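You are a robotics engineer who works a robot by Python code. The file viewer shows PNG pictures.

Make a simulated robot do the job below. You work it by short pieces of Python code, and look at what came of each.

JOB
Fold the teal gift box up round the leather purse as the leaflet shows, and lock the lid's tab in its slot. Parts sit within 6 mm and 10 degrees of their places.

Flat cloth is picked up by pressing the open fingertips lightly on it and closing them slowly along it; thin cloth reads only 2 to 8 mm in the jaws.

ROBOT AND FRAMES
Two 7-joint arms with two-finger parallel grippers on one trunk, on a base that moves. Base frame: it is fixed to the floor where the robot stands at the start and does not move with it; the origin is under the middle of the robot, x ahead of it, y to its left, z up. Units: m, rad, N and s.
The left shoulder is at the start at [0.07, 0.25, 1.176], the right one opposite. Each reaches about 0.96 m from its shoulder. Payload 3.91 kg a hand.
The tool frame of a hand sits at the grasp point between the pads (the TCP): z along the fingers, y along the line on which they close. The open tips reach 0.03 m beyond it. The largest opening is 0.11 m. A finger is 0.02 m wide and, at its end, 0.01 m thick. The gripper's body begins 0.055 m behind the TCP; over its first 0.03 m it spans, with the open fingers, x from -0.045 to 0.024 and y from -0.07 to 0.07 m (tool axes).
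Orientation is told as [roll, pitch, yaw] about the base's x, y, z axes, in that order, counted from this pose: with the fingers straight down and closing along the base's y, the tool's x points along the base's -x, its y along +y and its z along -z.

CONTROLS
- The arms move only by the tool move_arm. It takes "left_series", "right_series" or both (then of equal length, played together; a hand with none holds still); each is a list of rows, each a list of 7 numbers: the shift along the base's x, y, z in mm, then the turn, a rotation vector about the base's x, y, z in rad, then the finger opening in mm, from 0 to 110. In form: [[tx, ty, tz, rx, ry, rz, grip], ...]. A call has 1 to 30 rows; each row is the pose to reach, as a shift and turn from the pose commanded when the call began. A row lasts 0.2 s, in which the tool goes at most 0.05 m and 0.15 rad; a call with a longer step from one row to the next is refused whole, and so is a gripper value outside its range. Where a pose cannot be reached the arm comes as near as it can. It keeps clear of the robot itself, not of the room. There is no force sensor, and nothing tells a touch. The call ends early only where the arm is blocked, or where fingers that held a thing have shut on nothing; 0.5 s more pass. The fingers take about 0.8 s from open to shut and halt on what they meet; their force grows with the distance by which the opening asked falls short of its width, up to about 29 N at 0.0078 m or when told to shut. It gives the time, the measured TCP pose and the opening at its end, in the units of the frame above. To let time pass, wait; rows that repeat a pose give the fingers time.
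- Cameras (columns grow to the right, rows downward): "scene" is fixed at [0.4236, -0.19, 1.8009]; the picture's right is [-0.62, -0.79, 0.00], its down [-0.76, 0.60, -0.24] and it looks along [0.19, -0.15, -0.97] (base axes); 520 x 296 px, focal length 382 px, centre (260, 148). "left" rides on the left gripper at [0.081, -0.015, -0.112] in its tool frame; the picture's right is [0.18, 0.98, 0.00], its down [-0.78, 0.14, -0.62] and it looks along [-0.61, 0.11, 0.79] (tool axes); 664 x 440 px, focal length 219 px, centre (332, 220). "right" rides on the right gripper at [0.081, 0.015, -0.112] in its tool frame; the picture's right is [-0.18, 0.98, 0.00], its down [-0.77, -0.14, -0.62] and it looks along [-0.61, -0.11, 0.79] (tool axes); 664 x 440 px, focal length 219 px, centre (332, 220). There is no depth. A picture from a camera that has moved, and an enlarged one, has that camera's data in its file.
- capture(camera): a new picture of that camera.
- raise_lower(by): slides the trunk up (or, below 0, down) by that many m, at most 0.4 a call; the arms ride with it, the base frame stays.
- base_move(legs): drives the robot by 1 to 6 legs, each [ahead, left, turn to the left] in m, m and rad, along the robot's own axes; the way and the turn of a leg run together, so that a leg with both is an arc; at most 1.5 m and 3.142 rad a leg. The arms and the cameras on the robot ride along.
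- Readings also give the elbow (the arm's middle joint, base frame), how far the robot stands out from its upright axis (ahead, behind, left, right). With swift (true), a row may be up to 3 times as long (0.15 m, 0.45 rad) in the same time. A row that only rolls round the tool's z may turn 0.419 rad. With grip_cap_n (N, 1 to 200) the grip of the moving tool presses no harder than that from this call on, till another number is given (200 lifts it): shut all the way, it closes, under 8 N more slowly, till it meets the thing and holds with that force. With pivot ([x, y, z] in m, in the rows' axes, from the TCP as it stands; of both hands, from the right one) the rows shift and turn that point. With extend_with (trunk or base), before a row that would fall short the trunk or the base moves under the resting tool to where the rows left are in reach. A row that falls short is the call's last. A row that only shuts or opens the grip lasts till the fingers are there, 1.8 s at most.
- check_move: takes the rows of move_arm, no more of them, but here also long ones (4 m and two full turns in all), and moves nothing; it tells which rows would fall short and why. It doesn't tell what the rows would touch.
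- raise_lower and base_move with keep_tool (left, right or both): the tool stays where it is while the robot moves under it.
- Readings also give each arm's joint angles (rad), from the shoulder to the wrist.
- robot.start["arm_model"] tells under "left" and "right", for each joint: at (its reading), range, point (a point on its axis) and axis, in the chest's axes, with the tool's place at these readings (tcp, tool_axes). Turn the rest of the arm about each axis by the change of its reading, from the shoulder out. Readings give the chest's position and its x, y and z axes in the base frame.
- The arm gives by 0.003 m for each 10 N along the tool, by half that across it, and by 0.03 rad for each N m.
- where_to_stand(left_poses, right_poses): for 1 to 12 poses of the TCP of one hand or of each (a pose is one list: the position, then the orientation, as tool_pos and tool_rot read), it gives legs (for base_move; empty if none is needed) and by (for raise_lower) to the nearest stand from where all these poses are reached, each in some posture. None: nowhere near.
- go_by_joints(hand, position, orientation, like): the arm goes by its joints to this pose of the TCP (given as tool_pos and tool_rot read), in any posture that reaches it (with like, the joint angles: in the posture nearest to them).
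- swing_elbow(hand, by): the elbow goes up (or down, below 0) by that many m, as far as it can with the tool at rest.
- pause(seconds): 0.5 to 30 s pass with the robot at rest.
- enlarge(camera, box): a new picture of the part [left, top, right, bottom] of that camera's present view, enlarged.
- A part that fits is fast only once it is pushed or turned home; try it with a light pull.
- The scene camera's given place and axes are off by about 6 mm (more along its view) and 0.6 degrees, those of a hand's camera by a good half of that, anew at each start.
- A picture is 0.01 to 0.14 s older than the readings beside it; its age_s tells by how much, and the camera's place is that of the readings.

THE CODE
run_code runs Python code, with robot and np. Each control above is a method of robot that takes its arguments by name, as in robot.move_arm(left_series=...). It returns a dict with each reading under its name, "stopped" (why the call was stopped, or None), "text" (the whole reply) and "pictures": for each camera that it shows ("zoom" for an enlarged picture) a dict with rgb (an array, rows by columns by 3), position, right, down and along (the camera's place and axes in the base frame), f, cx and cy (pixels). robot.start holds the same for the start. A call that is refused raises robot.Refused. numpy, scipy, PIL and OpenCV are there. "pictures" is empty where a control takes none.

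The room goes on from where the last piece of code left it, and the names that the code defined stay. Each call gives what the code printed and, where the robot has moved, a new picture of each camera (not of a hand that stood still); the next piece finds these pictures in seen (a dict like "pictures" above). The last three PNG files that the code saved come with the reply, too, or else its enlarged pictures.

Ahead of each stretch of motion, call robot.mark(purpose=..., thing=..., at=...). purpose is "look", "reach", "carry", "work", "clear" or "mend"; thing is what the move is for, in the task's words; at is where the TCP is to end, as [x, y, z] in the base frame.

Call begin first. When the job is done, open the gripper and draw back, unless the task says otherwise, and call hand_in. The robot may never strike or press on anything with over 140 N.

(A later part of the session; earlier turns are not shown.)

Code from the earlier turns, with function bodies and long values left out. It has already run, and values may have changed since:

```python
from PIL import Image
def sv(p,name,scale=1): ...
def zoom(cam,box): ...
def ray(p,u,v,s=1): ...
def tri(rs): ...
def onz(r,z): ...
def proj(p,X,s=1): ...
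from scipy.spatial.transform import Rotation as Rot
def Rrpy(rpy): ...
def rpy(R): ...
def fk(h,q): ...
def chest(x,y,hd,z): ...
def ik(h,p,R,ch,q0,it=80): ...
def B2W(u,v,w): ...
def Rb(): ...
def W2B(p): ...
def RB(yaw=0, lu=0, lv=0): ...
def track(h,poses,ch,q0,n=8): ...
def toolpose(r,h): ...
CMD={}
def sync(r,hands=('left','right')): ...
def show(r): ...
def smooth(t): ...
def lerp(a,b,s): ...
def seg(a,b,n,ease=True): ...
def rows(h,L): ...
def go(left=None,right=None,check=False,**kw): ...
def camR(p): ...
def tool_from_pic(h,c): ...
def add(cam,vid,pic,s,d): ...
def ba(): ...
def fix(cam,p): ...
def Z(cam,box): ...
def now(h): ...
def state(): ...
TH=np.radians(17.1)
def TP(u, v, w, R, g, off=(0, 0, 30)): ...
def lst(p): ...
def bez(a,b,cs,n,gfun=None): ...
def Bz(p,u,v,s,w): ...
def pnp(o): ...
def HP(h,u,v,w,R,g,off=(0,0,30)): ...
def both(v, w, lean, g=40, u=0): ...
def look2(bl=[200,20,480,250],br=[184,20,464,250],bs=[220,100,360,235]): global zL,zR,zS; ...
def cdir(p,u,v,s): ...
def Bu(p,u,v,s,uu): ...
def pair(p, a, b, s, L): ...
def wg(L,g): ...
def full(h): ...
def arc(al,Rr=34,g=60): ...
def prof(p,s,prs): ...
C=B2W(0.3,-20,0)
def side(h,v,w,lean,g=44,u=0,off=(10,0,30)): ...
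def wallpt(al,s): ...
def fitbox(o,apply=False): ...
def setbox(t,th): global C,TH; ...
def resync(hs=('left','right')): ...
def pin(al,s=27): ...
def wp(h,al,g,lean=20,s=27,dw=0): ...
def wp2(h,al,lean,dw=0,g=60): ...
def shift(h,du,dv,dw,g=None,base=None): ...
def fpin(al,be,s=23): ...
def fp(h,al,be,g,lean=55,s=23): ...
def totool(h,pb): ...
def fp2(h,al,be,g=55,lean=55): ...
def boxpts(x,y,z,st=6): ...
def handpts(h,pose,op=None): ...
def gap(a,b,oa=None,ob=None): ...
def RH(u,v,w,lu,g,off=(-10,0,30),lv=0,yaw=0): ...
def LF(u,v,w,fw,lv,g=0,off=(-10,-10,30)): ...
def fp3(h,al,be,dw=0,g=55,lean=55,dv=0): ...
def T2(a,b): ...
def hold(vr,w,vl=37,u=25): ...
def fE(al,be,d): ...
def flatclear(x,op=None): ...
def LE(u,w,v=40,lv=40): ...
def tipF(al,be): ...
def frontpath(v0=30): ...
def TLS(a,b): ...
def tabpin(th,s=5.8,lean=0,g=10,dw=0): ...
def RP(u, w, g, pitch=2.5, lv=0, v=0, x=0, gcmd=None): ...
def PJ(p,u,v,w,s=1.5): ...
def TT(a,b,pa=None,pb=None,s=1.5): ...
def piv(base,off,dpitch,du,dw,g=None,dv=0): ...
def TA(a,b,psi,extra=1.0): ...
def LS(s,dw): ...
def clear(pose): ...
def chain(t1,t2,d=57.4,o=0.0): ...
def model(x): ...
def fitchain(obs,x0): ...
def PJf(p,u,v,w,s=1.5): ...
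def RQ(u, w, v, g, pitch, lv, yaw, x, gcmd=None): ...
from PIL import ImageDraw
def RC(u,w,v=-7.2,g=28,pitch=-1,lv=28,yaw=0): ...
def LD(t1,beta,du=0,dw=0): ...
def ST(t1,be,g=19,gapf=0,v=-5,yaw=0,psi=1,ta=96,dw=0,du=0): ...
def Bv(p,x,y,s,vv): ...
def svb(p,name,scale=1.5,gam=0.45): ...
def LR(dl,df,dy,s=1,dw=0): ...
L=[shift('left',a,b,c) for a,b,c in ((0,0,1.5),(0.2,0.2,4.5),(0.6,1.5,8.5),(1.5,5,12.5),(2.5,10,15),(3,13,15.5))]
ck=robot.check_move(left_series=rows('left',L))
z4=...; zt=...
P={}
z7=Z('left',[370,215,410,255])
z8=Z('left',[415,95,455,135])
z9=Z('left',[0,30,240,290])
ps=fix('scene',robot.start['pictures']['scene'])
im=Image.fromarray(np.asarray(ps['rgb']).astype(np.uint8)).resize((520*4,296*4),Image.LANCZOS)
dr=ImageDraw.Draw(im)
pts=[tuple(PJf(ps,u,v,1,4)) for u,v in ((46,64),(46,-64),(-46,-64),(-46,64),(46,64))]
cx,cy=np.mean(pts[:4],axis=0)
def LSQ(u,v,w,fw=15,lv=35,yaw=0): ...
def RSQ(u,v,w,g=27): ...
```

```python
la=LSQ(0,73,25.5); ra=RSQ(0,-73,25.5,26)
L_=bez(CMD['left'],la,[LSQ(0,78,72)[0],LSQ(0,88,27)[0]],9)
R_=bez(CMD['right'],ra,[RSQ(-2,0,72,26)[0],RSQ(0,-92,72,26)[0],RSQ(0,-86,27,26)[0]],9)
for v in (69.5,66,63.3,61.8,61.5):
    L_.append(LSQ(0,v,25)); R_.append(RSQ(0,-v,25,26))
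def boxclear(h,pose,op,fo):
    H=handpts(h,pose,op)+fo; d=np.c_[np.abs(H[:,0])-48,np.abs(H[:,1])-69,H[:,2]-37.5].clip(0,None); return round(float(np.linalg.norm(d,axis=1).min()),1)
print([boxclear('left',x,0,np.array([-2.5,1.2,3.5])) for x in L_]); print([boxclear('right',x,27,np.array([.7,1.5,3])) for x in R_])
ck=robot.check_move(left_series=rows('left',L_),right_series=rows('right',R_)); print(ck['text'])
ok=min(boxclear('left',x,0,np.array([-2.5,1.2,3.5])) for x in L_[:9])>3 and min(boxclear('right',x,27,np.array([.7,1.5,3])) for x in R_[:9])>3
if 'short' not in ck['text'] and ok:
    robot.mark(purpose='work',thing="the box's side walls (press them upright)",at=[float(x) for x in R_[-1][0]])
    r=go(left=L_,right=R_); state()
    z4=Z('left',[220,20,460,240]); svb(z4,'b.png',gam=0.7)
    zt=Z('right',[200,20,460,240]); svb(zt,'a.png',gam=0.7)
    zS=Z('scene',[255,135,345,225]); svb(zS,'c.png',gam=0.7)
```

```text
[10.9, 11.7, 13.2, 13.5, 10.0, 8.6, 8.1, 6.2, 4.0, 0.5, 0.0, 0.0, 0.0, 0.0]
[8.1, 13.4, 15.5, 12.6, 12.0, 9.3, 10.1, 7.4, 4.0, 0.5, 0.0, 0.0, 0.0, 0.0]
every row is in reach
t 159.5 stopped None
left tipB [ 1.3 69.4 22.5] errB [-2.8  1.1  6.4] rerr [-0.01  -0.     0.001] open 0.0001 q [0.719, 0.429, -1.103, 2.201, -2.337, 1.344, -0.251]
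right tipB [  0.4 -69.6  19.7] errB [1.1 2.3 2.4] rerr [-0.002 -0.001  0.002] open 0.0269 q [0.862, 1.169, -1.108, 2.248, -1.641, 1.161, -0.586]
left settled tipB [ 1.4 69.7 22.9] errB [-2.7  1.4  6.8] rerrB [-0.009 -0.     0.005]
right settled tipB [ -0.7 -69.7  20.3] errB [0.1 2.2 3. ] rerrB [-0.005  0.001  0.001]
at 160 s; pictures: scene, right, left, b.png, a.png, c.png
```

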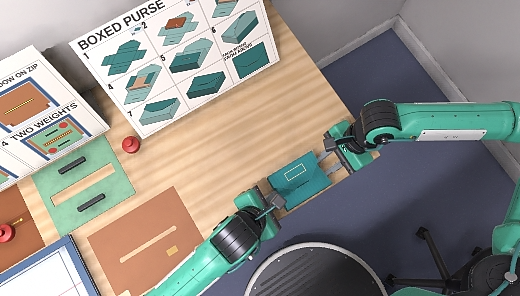

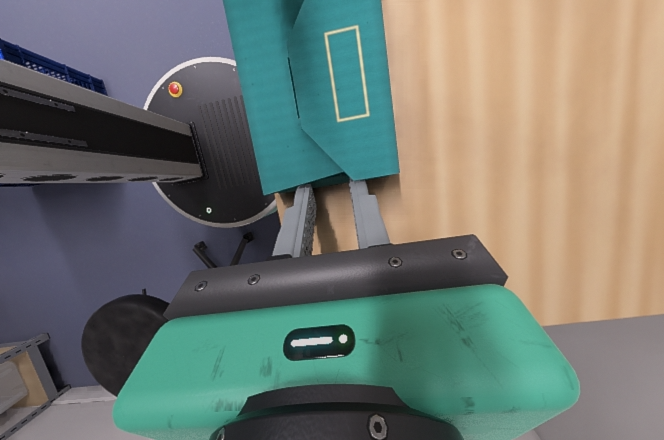

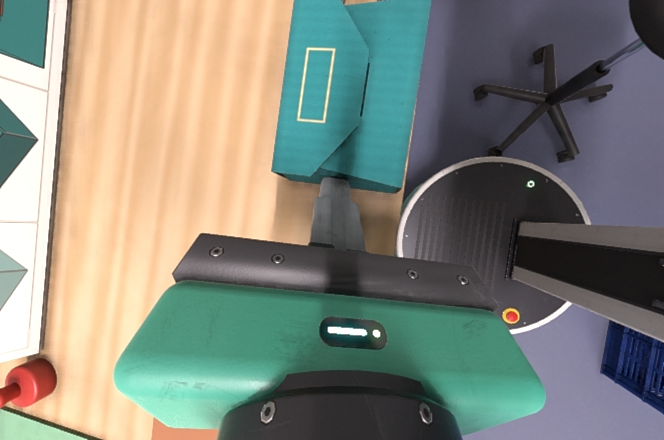

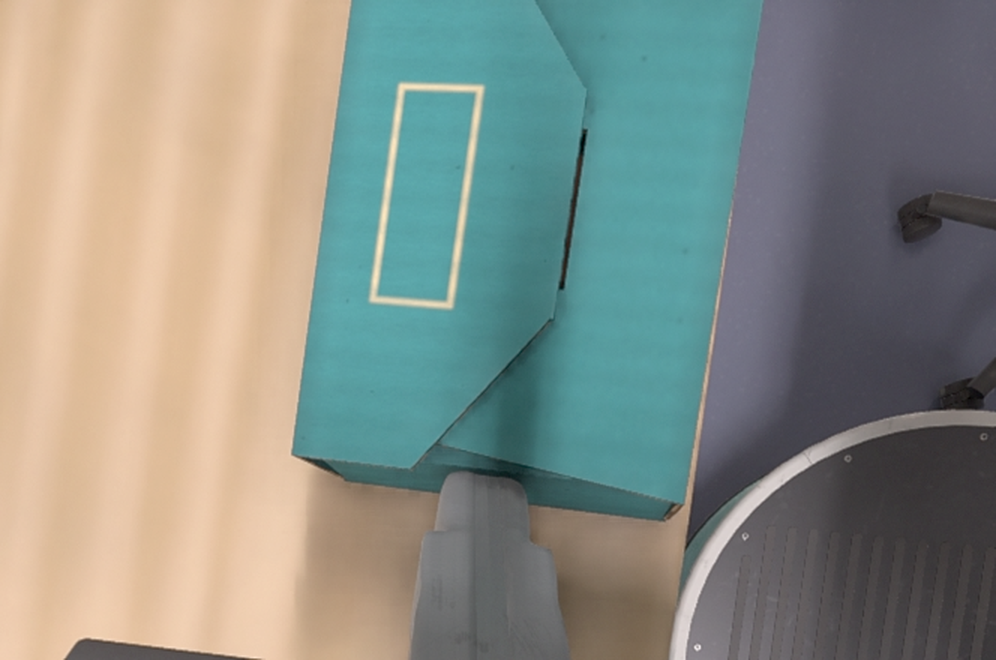

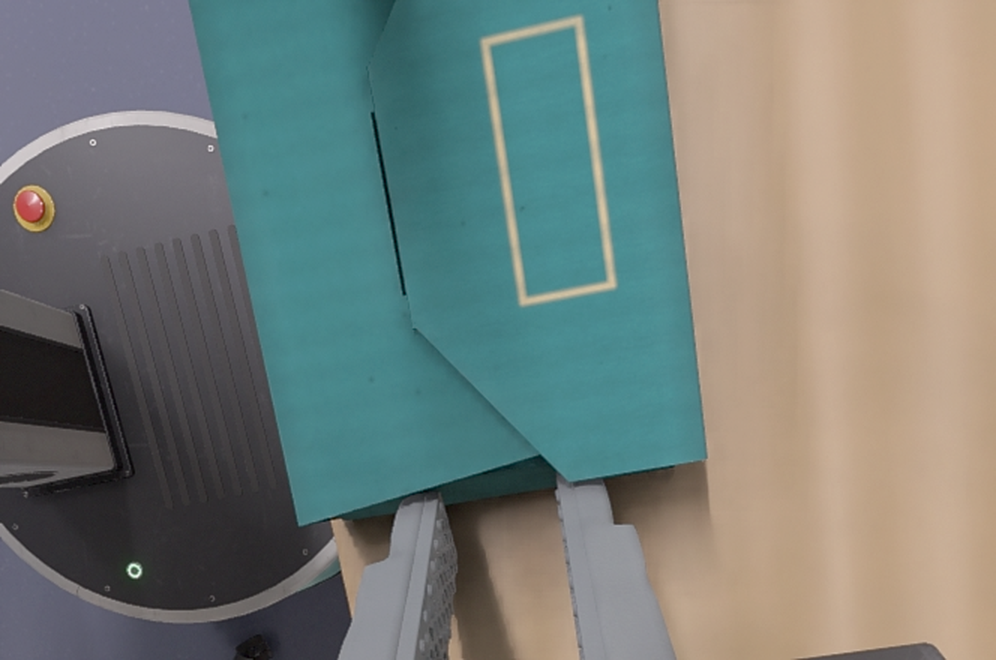

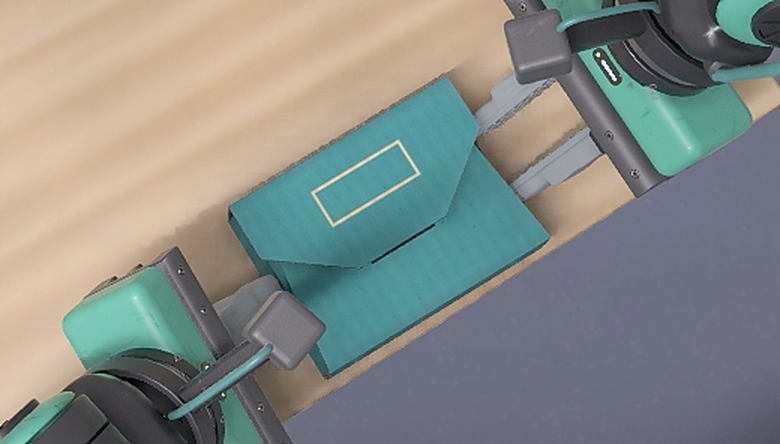

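```python
def rigid(c,s,du,dv,th,dw=0):
    Rz=Rot.from_euler('z',th*s,degrees=True).as_matrix()
    return [C+Rz@(c[0]-C)+Rb()@np.array([du*s,dv*s,dw*min(1,4*s)])/1000,Rz@c[1],c[2]]
ss=[smooth(s)*0.8+0.2*s for s in np.linspace(0,1,9)[1:]]
L_=[rigid(CMD['left'],s,35,0,10,-1.5) for s in ss]; R_=[rigid(CMD['right'],s,35,0,10) for s in ss]
nv=Rot.from_euler('z',10,degrees=True).as_matrix()@Rb()[:,1]/1000
le,re=L_[-1],R_[-1]
for d in (1.2,3,5.5,9,13):
    L_.append([le[0]+nv*d,le[1],le[2]]); R_.append([re[0]-nv*d,re[1],re[2]])
print('start centre',Bz(ps,cx-450+402,cy-350+305,4,1))
ck=robot.check_move(left_series=rows('left',L_),right_series=rows('right',R_)); print(ck['text'])
if 'short' not in ck['text']:
    robot.mark(purpose='carry',thing="the gift box (back from the table's edge)",at=[float(x) for x in re[0]])
    r=go(left=L_[:8],right=R_[:8])
    if not r['stopped']:
        robot.mark(purpose='clear',thing="the gift box",at=[float(x) for x in R_[-1][0]])
        r=go(left=L_[8:],right=R_[8:])
    setbox((35,0),np.radians(10)); state()
    z4=Z('left',[220,20,460,240]); svb(z4,'b.png',gam=0.7)
    zt=Z('right',[200,20,460,240]); svb(zt,'a.png',gam=0.7)
    zS=Z('scene',[250,125,340,215]); svb(zS,'c.png',gam=0.7)
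```

```text
start centre [39.4 11.1  1. ]
every row is in reach
t 161.6 stopped None
left tipB [23.7 68.3 20.9] errB [-3.3  0.3  6.4] rerr [-0.004  0.003  0.002] open 0.0001 q [0.703, 0.387, -1.093, 2.18, -2.461, 1.398, -0.099]
right tipB [ 47.  -67.7  20.1] errB [0.1 3.3 2.9] rerr [-0.006 -0.004  0.004] open 0.0269 q [0.923, 1.056, -1.101, 2.061, -1.536, 1.281, -0.845]
t 162.9 stopped None
left tipB [23.6 82.1 21.1] errB [-1.1  1.2  6.6] rerr [-0.006  0.003  0.002] open 0.0001 q [0.696, 0.422, -1.082, 2.203, -2.449, 1.389, -0.108]
right tipB [ 50.5 -82.   20. ] errB [1.4 1.8 2.7] rerr [-0.004 -0.002  0.005] open 0.0269 q [0.918, 1.079, -1.093, 2.047, -1.515, 1.281, -0.883]
left settled tipB [ 1.  83.2 20.8] errB [-3.   1.8  6.3] rerrB [-0.003  0.005  0.005]
right settled tipB [  0.7 -81.6  20.2] errB [1.5 3.3 3. ] rerrB [-0.003  0.     0.006]
at 163 s; pictures: scene, right, left, b.png, a.png, c.png
```

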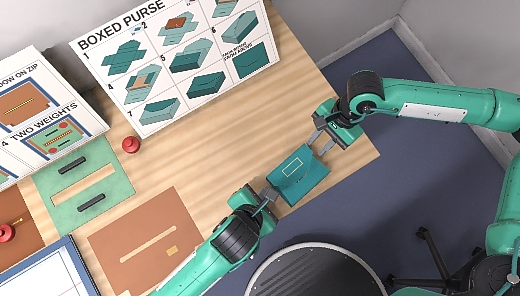

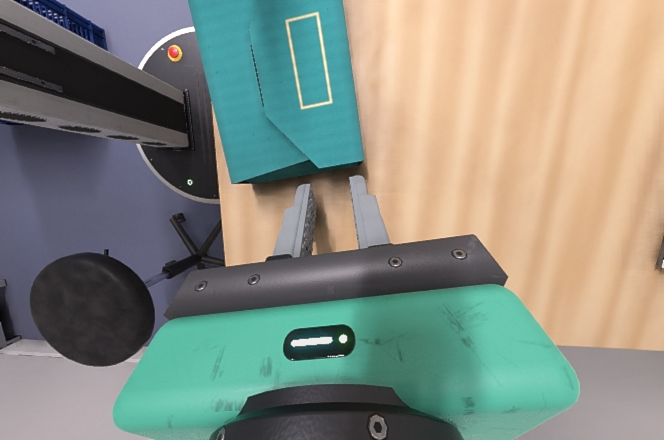

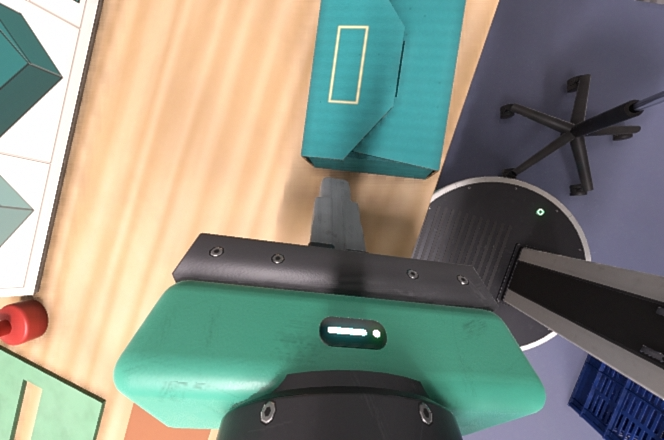

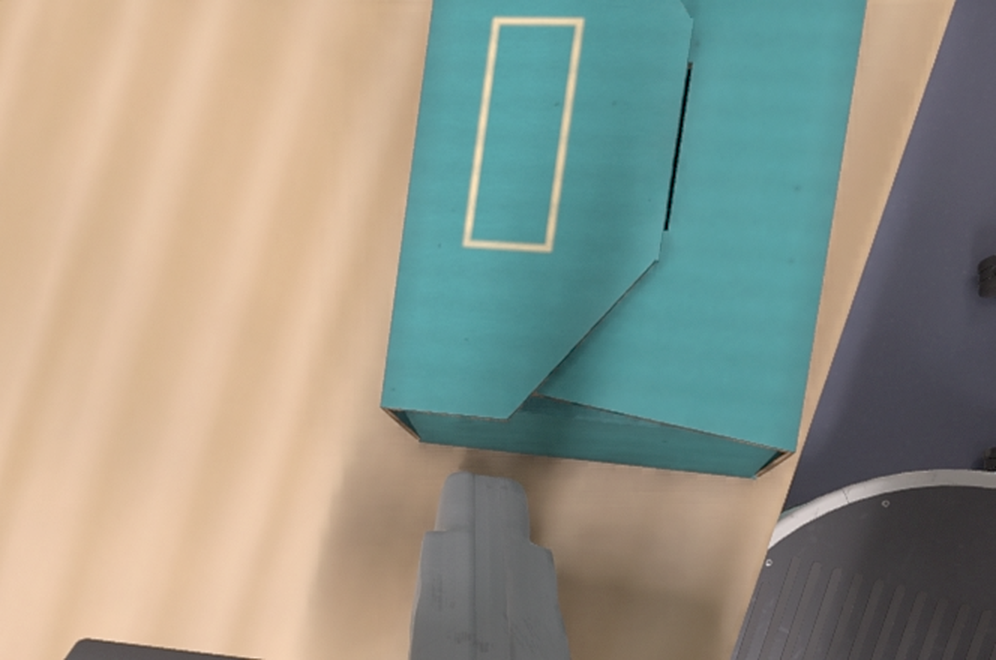

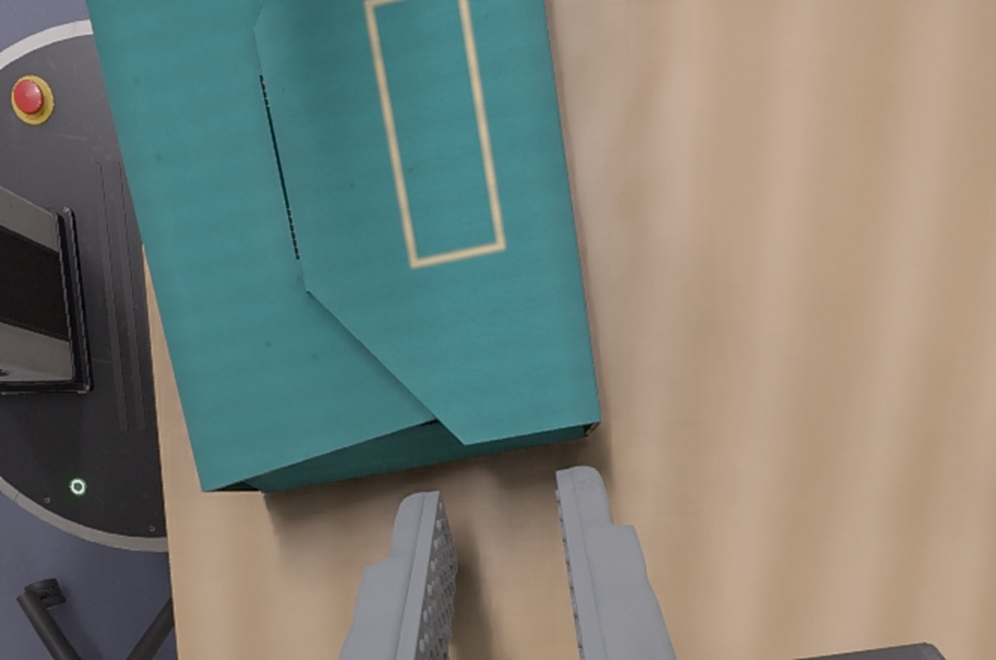

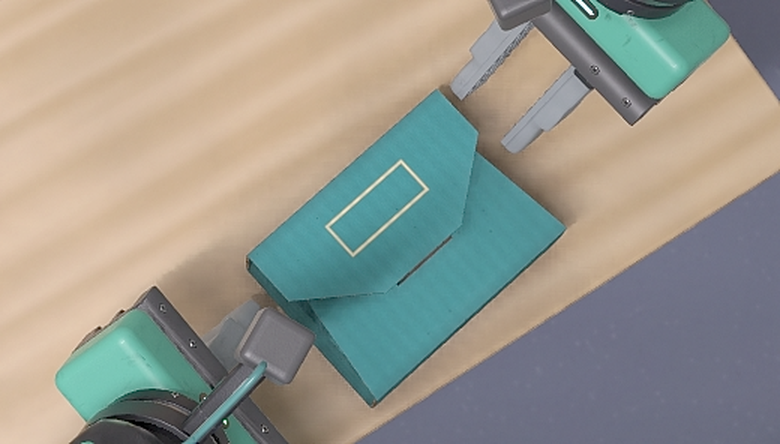

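```python
z4=Z('left',[295,130,445,190]); svb(z4,'b.png',gam=0.5)
zt=Z('right',[222,140,372,200]); svb(zt,'a.png',gam=0.45)
print(z4['rgb'].shape,zt['rgb'].shape)
```

```text
(440, 664, 3) (440, 664, 3)
at 163 s; pictures: b.png, a.png
```

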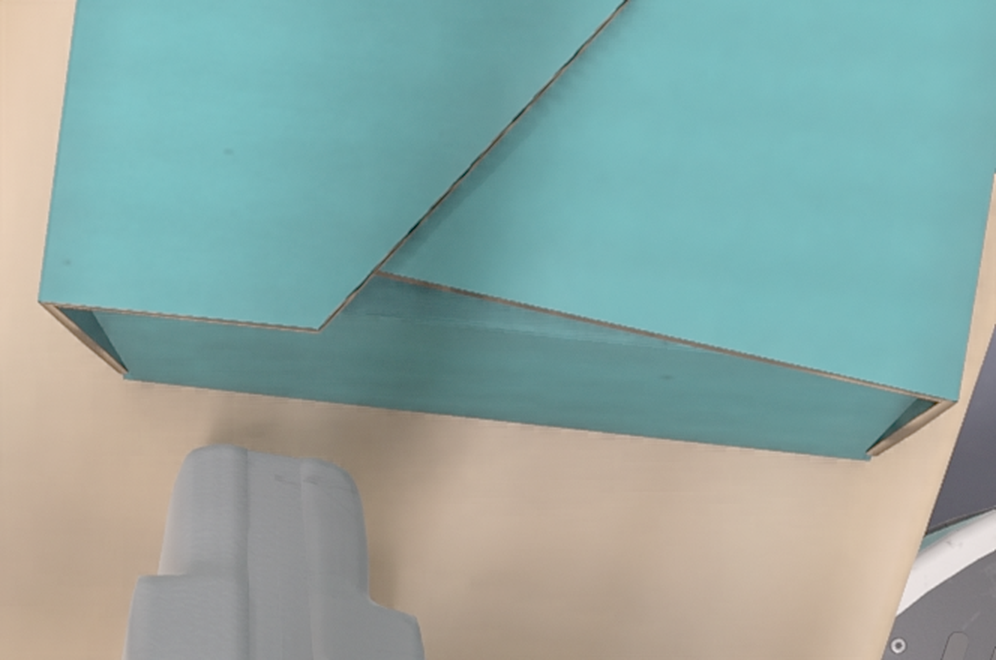

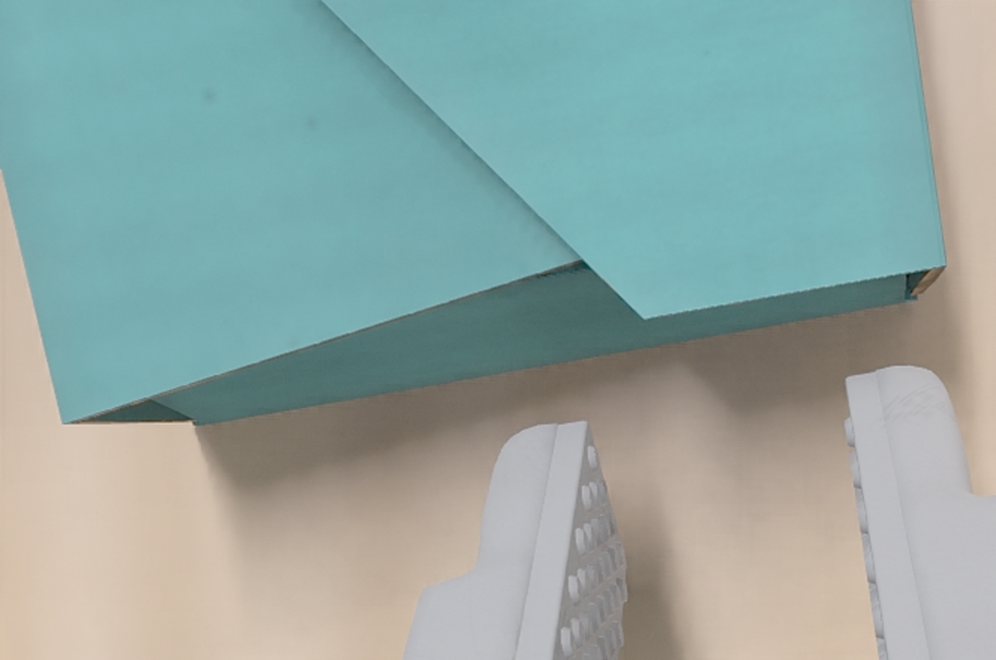

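```python
a=Bz(z4,124,379,1.5,0.3); b=Bz(z4,870,461,1.5,0.3); c=Bz(zt,915,300,1.5,0.3); d=Bz(zt,196,425,1.5,0.3); print(a,b,c,d)
ctr=(a+b+c+d)/4; th=np.arctan2((a-b+c-d)[1],(a-b+c-d)[0]); print(ctr,np.degrees(th),np.degrees(np.arctan2(-(a+b-c-d)[0],(a+b-c-d)[1])))
setbox(ctr[:2],th)
print('cams',W2B(z4['position']).round(0),W2B(zt['position']).round(0))
print('L base',Bz(z4,124,379,1.5,0.3),Bz(z4,870,461,1.5,0.3),'lid',Bz(z4,40,302,1.5,37.3),Bz(z4,319,327,1.5,37.3),'flap',Bz(z4,957,400,1.5,34.5))
print('L crease',Bz(z4,400,321,1.5,31.2),Bz(z4,620,344,1.5,31.2))
ub=Bz(z4,128,375,1.5,1)[0]; uf=Bz(z4,866,454,1.5,1)[0]
print('L edges',Bu(z4,128,375,1.5,ub),Bu(z4,91,311,1.5,ub),Bu(z4,866,454,1.5,uf),Bu(z4,913,395,1.5,uf))
print('R base',Bz(zt,915,300,1.5,0.3),Bz(zt,196,425,1.5,0.3),'lid',Bz(zt,944,266,1.5,37.3),Bz(zt,642,319,1.5,37.3),'flap',Bz(zt,62,423,1.5,34.5))
uf=Bz(zt,195,420,1.5,1)[0]; ub=Bz(zt,905,300,1.5,1)[0]
print('R edges',Bu(zt,195,420,1.5,uf),Bu(zt,150,399,1.5,uf),Bu(zt,905,300,1.5,ub),Bu(zt,904,274,1.5,ub))
z7=Z('right',[290,145,330,175]); svb(z7,'a.png',gam=0.4)
z8=Z('right',[226,170,262,196]); svb(z8,'b.png',gam=0.4)
z9=Z('right',[340,148,372,174]); svb(z9,'c.png',gam=0.4)
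```

```text
[24.8 64.1  0.3] [-69.5  63.3   0.3] [ 25.1 -64.5   0.3] [-69.2 -65.3   0.3]
[-22.2  -0.6   0.3] 0.4860607001534522 0.13366020741459914
cams [ -3. 100. 189.] [ 36. -76. 187.]
L base [47.6 64.3  0.3] [-46.8  64.3   0.3] lid [47.9 64.1 37.3] [17.8 63.8 37.3] flap [-46.1  63.8  34.5]
L crease [10.  60.8 31.2] [-13.1  60.9  31.2]
L edges [46.9 63.9  1.1] [46.9 60.9 21.6] [-46.1  63.6   0.8] [-46.1  59.9  17.9]
R base [ 46.7 -64.3   0.3] [-47.6 -64.3   0.3] lid [ 47.9 -63.8  37.3] [ 17.3 -63.8  37.3] flap [-46.9 -63.8  34.5]
R edges [-47.3 -63.6   0.9] [-47.3 -61.   12.1] [ 45.5 -64.    0.3] [ 45.5 -61.4   6.6]
at 163 s; pictures: a.png, b.png, c.png
```

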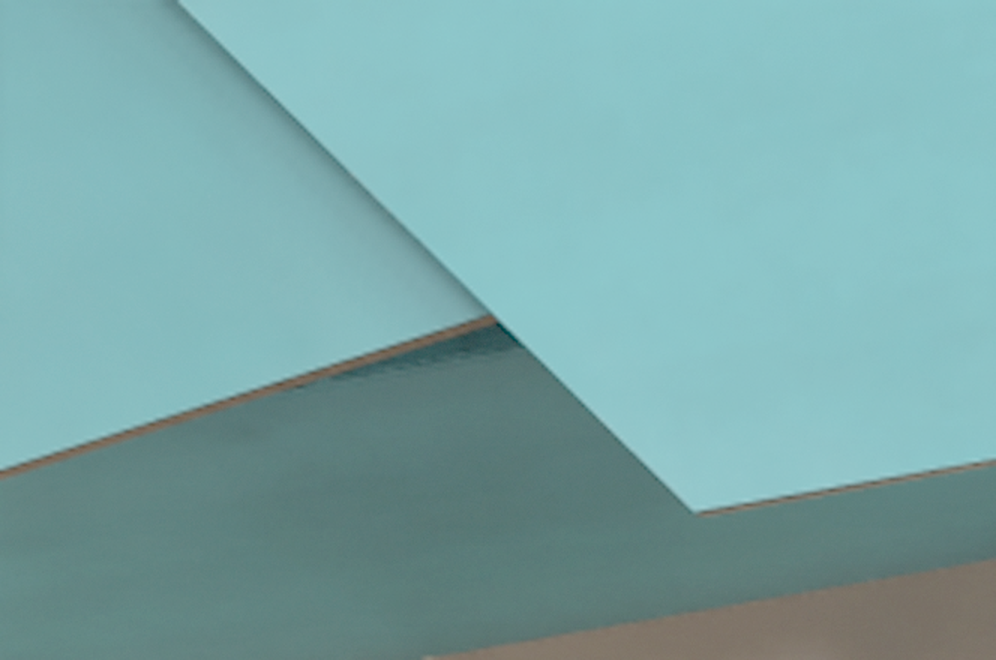

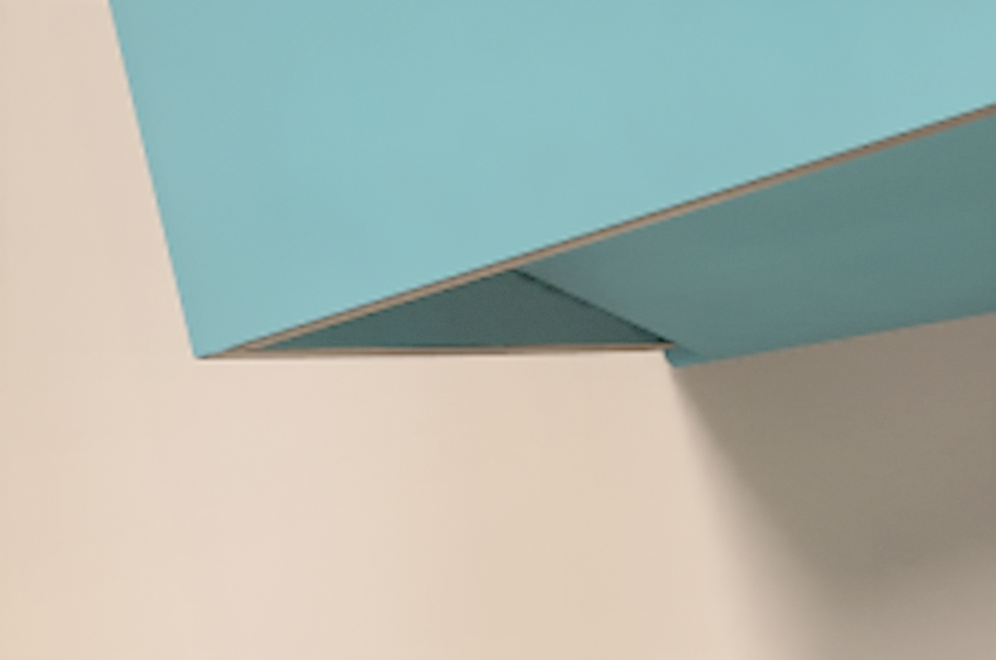

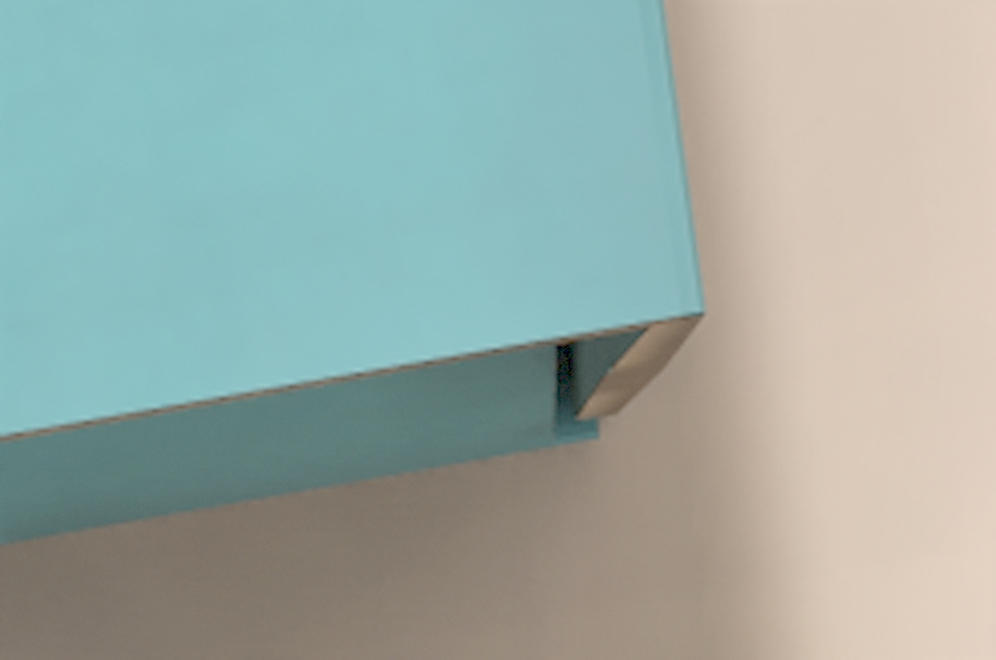

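```python
print('R crease',Bz(z7,340,383,1.5,31.2),Bz(z7,510,354,1.5,31.2),'base',Bz(z7,450,656,1.5,0.9),'lid',Bz(z7,694,513,1.5,37.3))
p0=Bz(z8,697,354,1.5,1.0); print('R front edge',p0,Bu(z8,513,271,1.5,p0[0]),'front wall',Bz(z8,672,345,1.5,1),Bz(z8,672,366,1.5,0.9))
p0=Bz(z9,556,436,1.5,1.0); print('R back edge',p0,Bu(z9,557,346,1.5,p0[0]))
zA=Z('left',[345,148,405,178]); svb(zA,'a.png',gam=0.45)
zB=Z('left',[412,160,448,186]); svb(zB,'b.png',gam=0.45)
```

```text
R crease [  6.2 -57.4  31.2] [ 11.8 -57.5  31.2] base [  2.7 -64.5   0.9] lid [ 17.5 -63.8  37.3]
R front edge [-46.5 -64.1   1. ] [-46.5 -61.2  13.8] front wall [-47.4 -63.7   1. ] [-47.6 -64.4   0.9]
R back edge [ 45.6 -64.    1. ] [ 45.6 -61.7   9. ]
at 163 s; pictures: a.png, b.png
```

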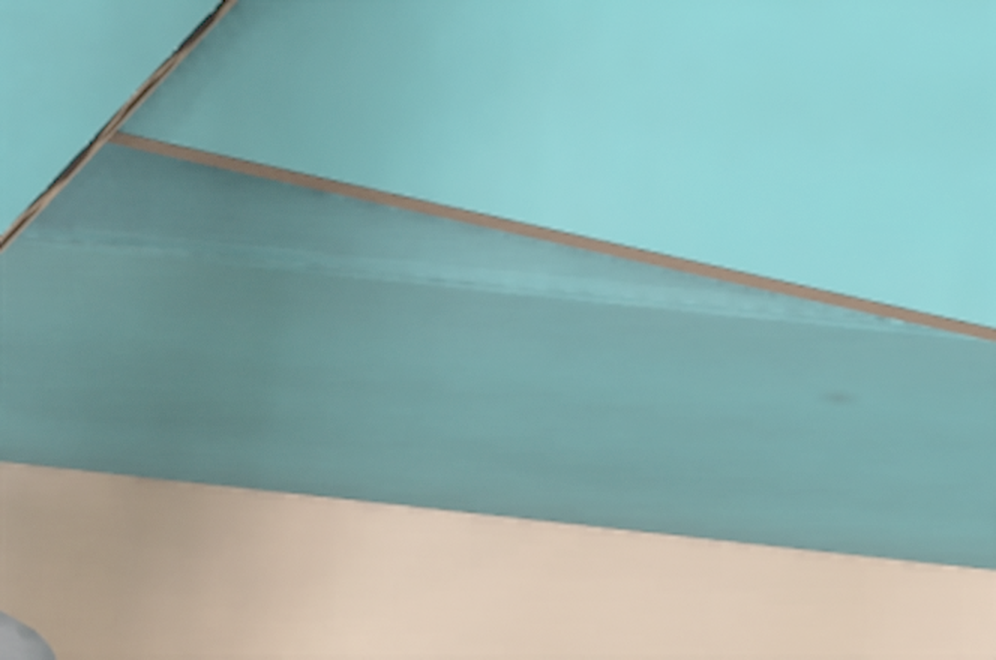

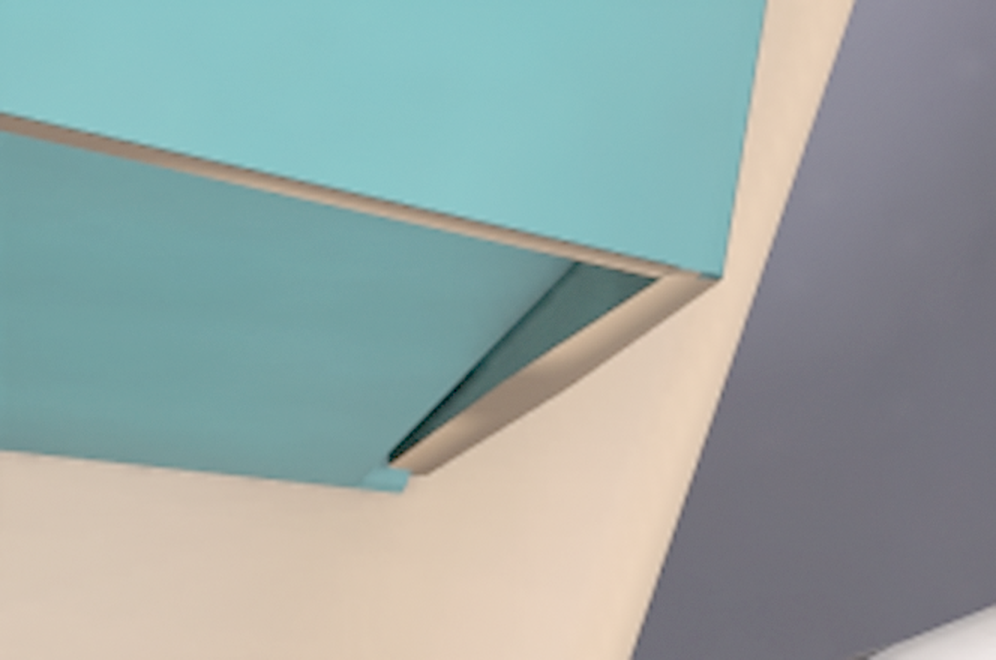

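```python
r=robot.pause(seconds=5); print(r['time_s'])
z7=Z('right',[290,145,330,175]); svb(z7,'a.png',gam=0.4)
zA=Z('left',[345,148,405,178]); svb(zA,'b.png',gam=0.45)
```

```text
167.9
at 168 s; pictures: scene, a.png, b.png
```

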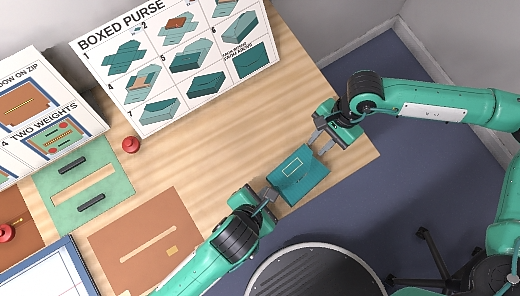

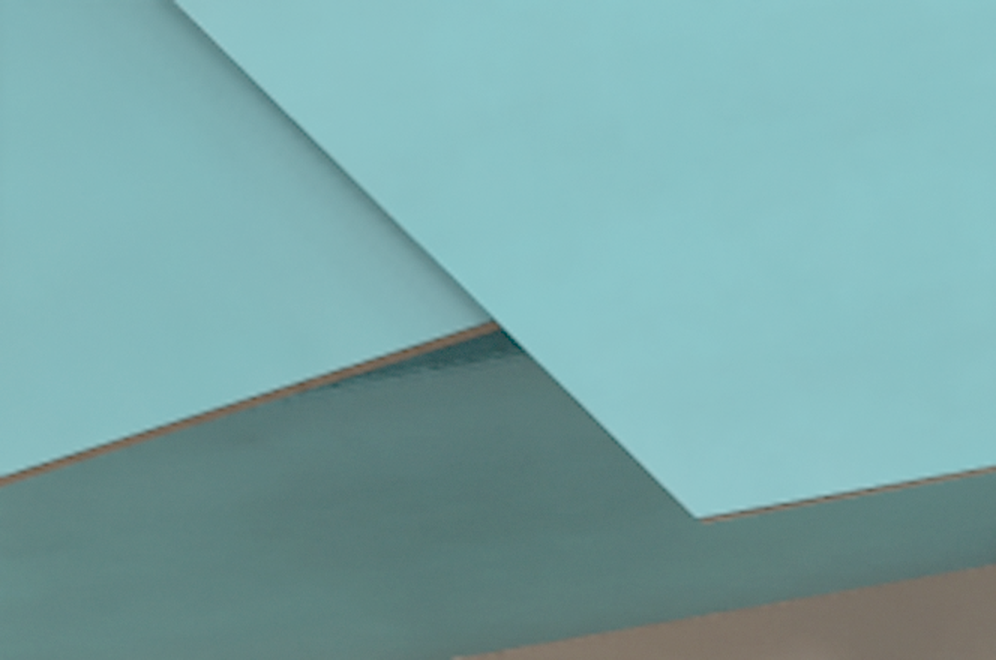

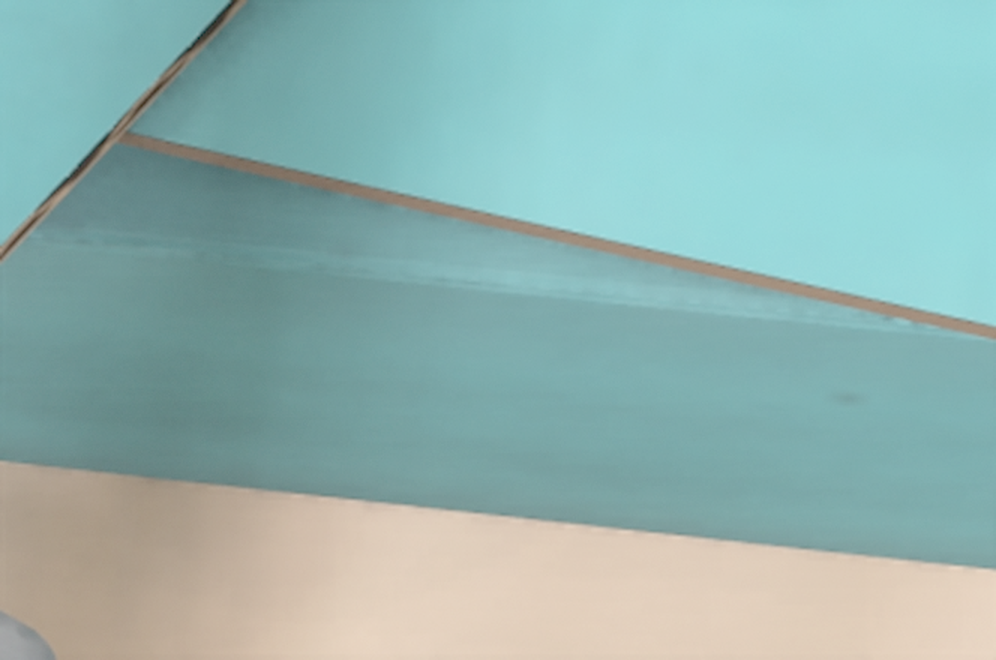

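```python
def PIN(psi,g,v=-45,w=11.5,lv=38):
    p=np.radians(psi); s,c=np.sin(p),np.cos(p)
    lo=w-49*abs(s)
    m=((-47.2*c+lo*s)+(48*c+37*s))/2 if psi>=0 else ((-47.2*c+34*s)+(47.2*c+lo*s))/2
    u=(m-w*s)/c
    return TP(u-0.7,v-2.2,w-2.8,RB(-90.2,-psi,-lv),g,(-10,0,30))
mid=PIN(6,110,v=-86,w=13,lv=35); end=PIN(7,110)
L=seg(CMD['right'],mid,5)+seg(mid,end,5)
for i,g in enumerate((50,75,95,110,110)): L[i][2]=g
def boxclear2(pose):
    H=handpts('right',pose,pose[2])+np.array([.7,2.2,2.8]); d=np.c_[np.abs(H[:,0])-48,np.abs(H[:,1])-65,H[:,2]-37.5].clip(0,None); return round(float(np.linalg.norm(d,axis=1).min()),1),round(float(H[:,2].min()),1)
print([boxclear2(x) for x in L],gap(CMD['left'],end,0,110))
ck=robot.check_move(right_series=rows('right',L)); print(ck['text'])
if 'short' not in ck['text'] and min(boxclear2(x)[0] for x in L)>2.5:
    robot.mark(purpose='mend',thing="the box's right side wall (free it so it stands upright)",at=[float(x) for x in end[0]])
    r=go(right=L); state()
    zt=Z('right',[200,40,460,240]); svb(zt,'a.png',gam=0.6)
```

```text
[(7.5, 14.4), (6.7, 12.6), (5.8, 10.1), (6.0, 7.7), (7.8, 6.3), (6.3, 5.9), (5.6, 5.3), (5.1, 4.7), (5.1, 4.1), (5.0, 3.7)] (100.1, [13.0, -33.0, 185.0])
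every row is in reach
t 170.3 stopped None
left tipB [26.4 83.2 21. ] errB [-0.5  1.4  6.5] rerr [-0.003  0.003  0.003] open 0.0001 q [0.696, 0.422, -1.082, 2.203, -2.447, 1.391, -0.108]
right tipB [  1.1 -37.1  16.7] errB [0.9 2.2 1.9] rerr [-0.002 -0.004  0.003] open 0.1099 q [0.796, 1.121, -1.065, 2.155, -1.518, 1.038, -0.939]
left settled tipB [24.1 83.6 20.7] errB [-2.7  1.8  6.2] rerrB [-0.003  0.005  0.005]
right settled tipB [  1.3 -37.2  18.4] errB [1.1 2.3 3.7] rerrB [-0.006 -0.003  0.003]
at 170 s; pictures: scene, right, a.png
```

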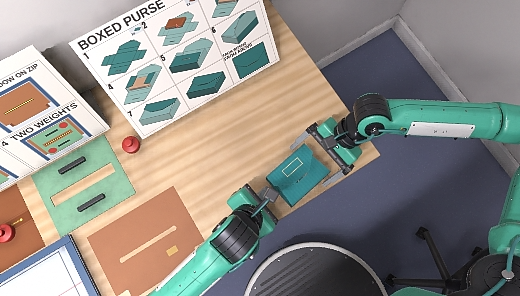

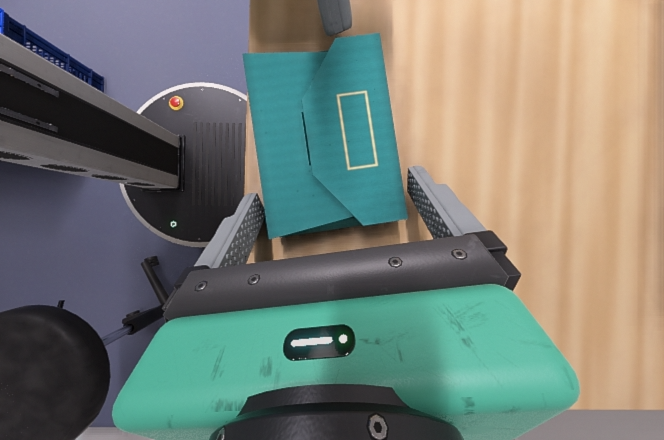

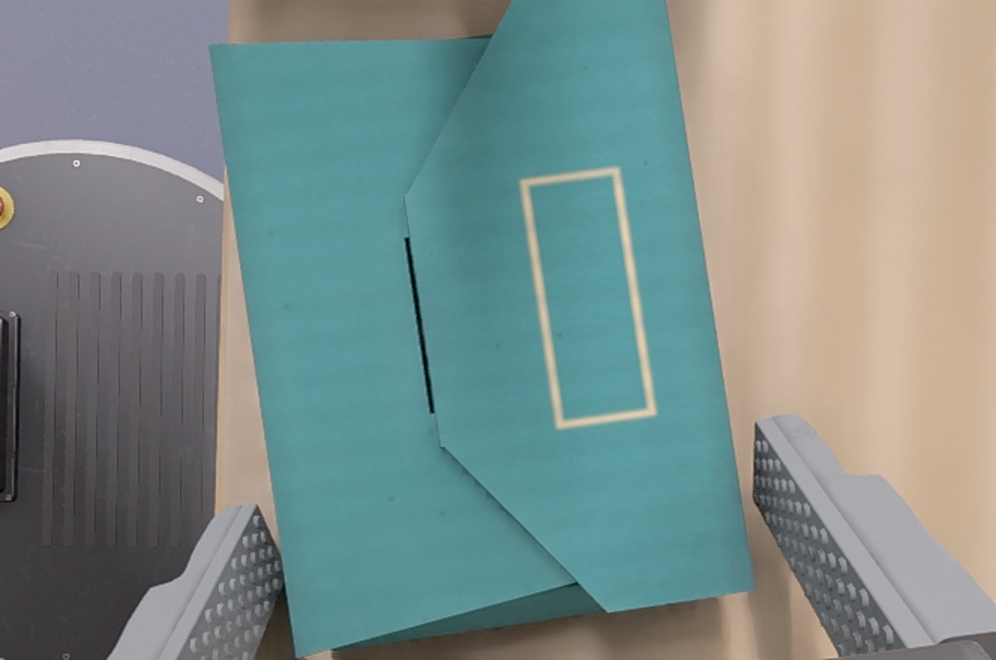

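```python
zb=Z('right',[325,195,415,240]); svb(zb,'a.png',gam=0.45)
tgt=shift('right',0,0,0,93)
robot.mark(purpose='mend',thing="the box's right side wall (free it so it stands upright)",at=[float(x) for x in tgt[0]])
r=go(right=[tgt,tgt],grip_cap_n=5); state()
zt=Z('right',[325,195,415,240]); svb(zt,'b.png',gam=0.45)
z4=Z('left',[295,130,445,190]); svb(z4,'c.png',gam=0.5)
```

```text
t 172.0 stopped None
left tipB [26.4 83.2 21. ] errB [-0.5  1.4  6.5] rerr [-0.003  0.003  0.003] open 0.0001 q [0.696, 0.422, -1.082, 2.203, -2.447, 1.389, -0.108]
right tipB [  1.8 -37.7  18.6] errB [1.6 1.6 3.7] rerr [ 0.001 -0.002  0.001] open 0.0987 q [0.794, 1.121, -1.063, 2.152, -1.511, 1.037, -0.944]
left settled tipB [24.1 83.6 20.7] errB [-2.7  1.8  6.2] rerrB [-0.003  0.005  0.005]
right settled tipB [  0.6 -36.4  17.5] errB [0.5 2.9 2.7] rerrB [-0.002 -0.001  0.004]
at 172 s; pictures: scene, right, a.png, b.png, c.png
```

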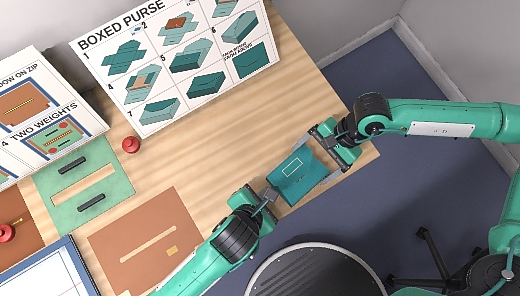

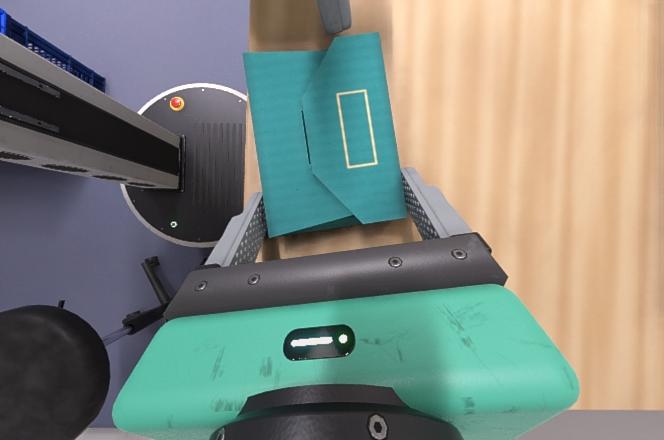

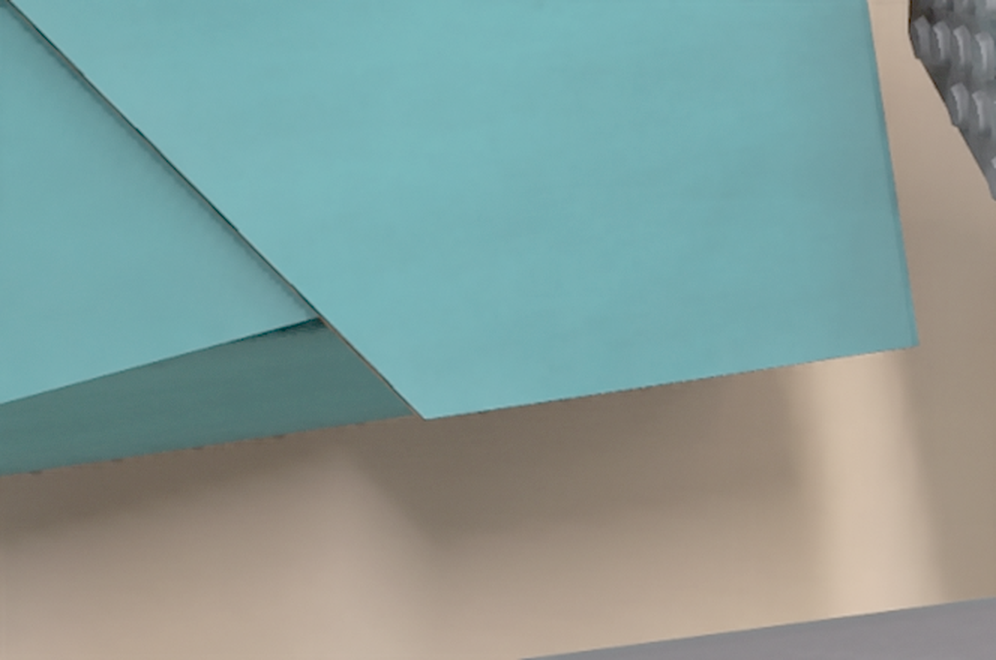

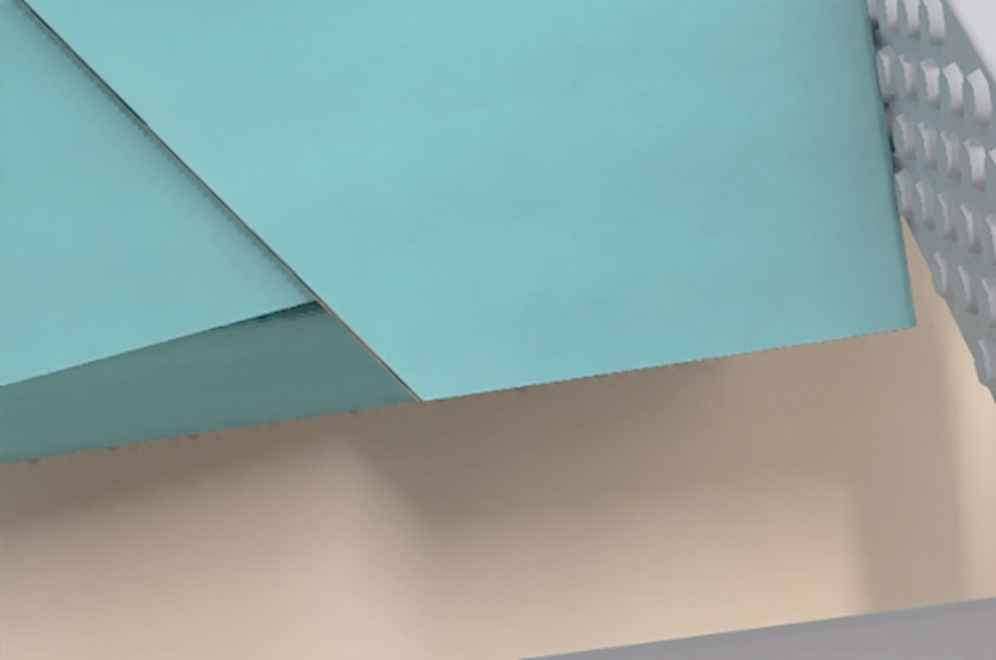

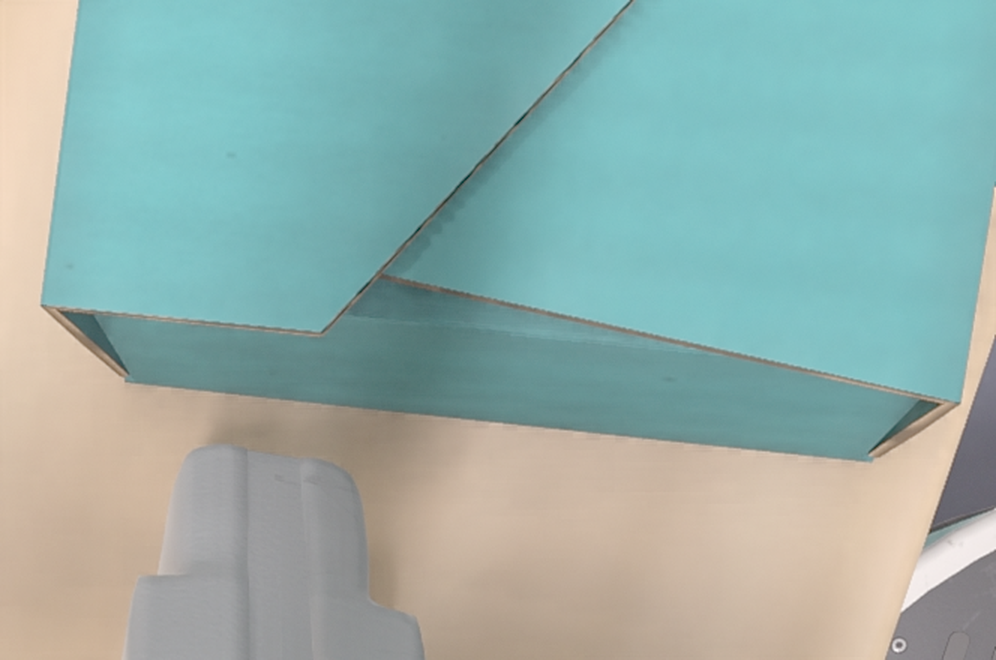

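```python
zf=Z('right',[225,25,435,245]); svb(zf,'a.png',gam=0.6)
print('apex',Bz(zt,316,300,1.5,34.5),'shR',Bz(zt,424,401,1.5,37.2),'crR',Bz(zt,916,326,1.5,37.2),'flap edge',Bz(zt,0,385,1.5,34.5),'crease',Bz(zt,322,312,1.5,30.5),'base',Bz(zt,100,448,1.5,0.9))
def NP(u,v,w,yaw=9,lv=3.5,g=110,side=-1):
    # rear lower corner of the pad on that side, true place
    return TP(u-0.9,v-2.5,w-1.6,RB(yaw-0.3,0,-lv),g,(-10,side*g/2,30))
hov=NP(9.5,-60,40)
print(W2B(hov[0]+hov[1]@np.array([-10,-55,30])/1000),W2B(hov[0]+hov[1]@np.array([-10,55,30])/1000))
up=shift('right',0,0,42,110)
L=[shift('right',0,0,0,110),shift('right',0,0,12,110)]+bez(shift('right',0,0,12,110),hov,[up[0]+[0,0,0.03],hov[0]+[0,0,0.02]],17)
lp=shift('left',-10,45,15)
print([boxclear2(x) for x in L]); print([gap(lp,x,0,110)[0] for x in L[::3]],gap(CMD['left'],hov,0,110))
print(robot.check_move(right_series=rows('right',L),left_series=rows('left',seg(CMD['left'],lp,8)+[lp]*11))['text'])
```

```text
apex [ 12.2 -56.4  34.5] shR [ 17.5 -63.5  37.2] crR [ 47.7 -63.2  37.2] flap edge [ -7.7 -58.8  34.5] crease [ 13.  -57.1  30.5] base [ -1.5 -64.2   0.9]
[  8.6 -62.5  38.4] [-8.0387 46.0315 45.0381]
[(5.0, 3.7), (5.0, 15.7), (4.9, 20.4), (4.4, 25.6), (3.6, 30.9), (2.2, 35.8), (4.7, 40.1), (7.6, 43.4), (10.4, 45.7), (12.1, 47.0), (12.6, 47.4), (12.1, 47.2), (11.1, 46.4), (9.6, 45.4), (8.0, 44.2), (6.5, 43.0), (5.2, 42.0), (4.2, 41.2), (3.4, 40.4)]
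[145.6, 137.1, 122.4, 102.9, 82.3, 66.6, 57.2] (8.9, [18.0, 59.0, 181.0])
every row is in reach
at 172 s; pictures: scene, a.png
```

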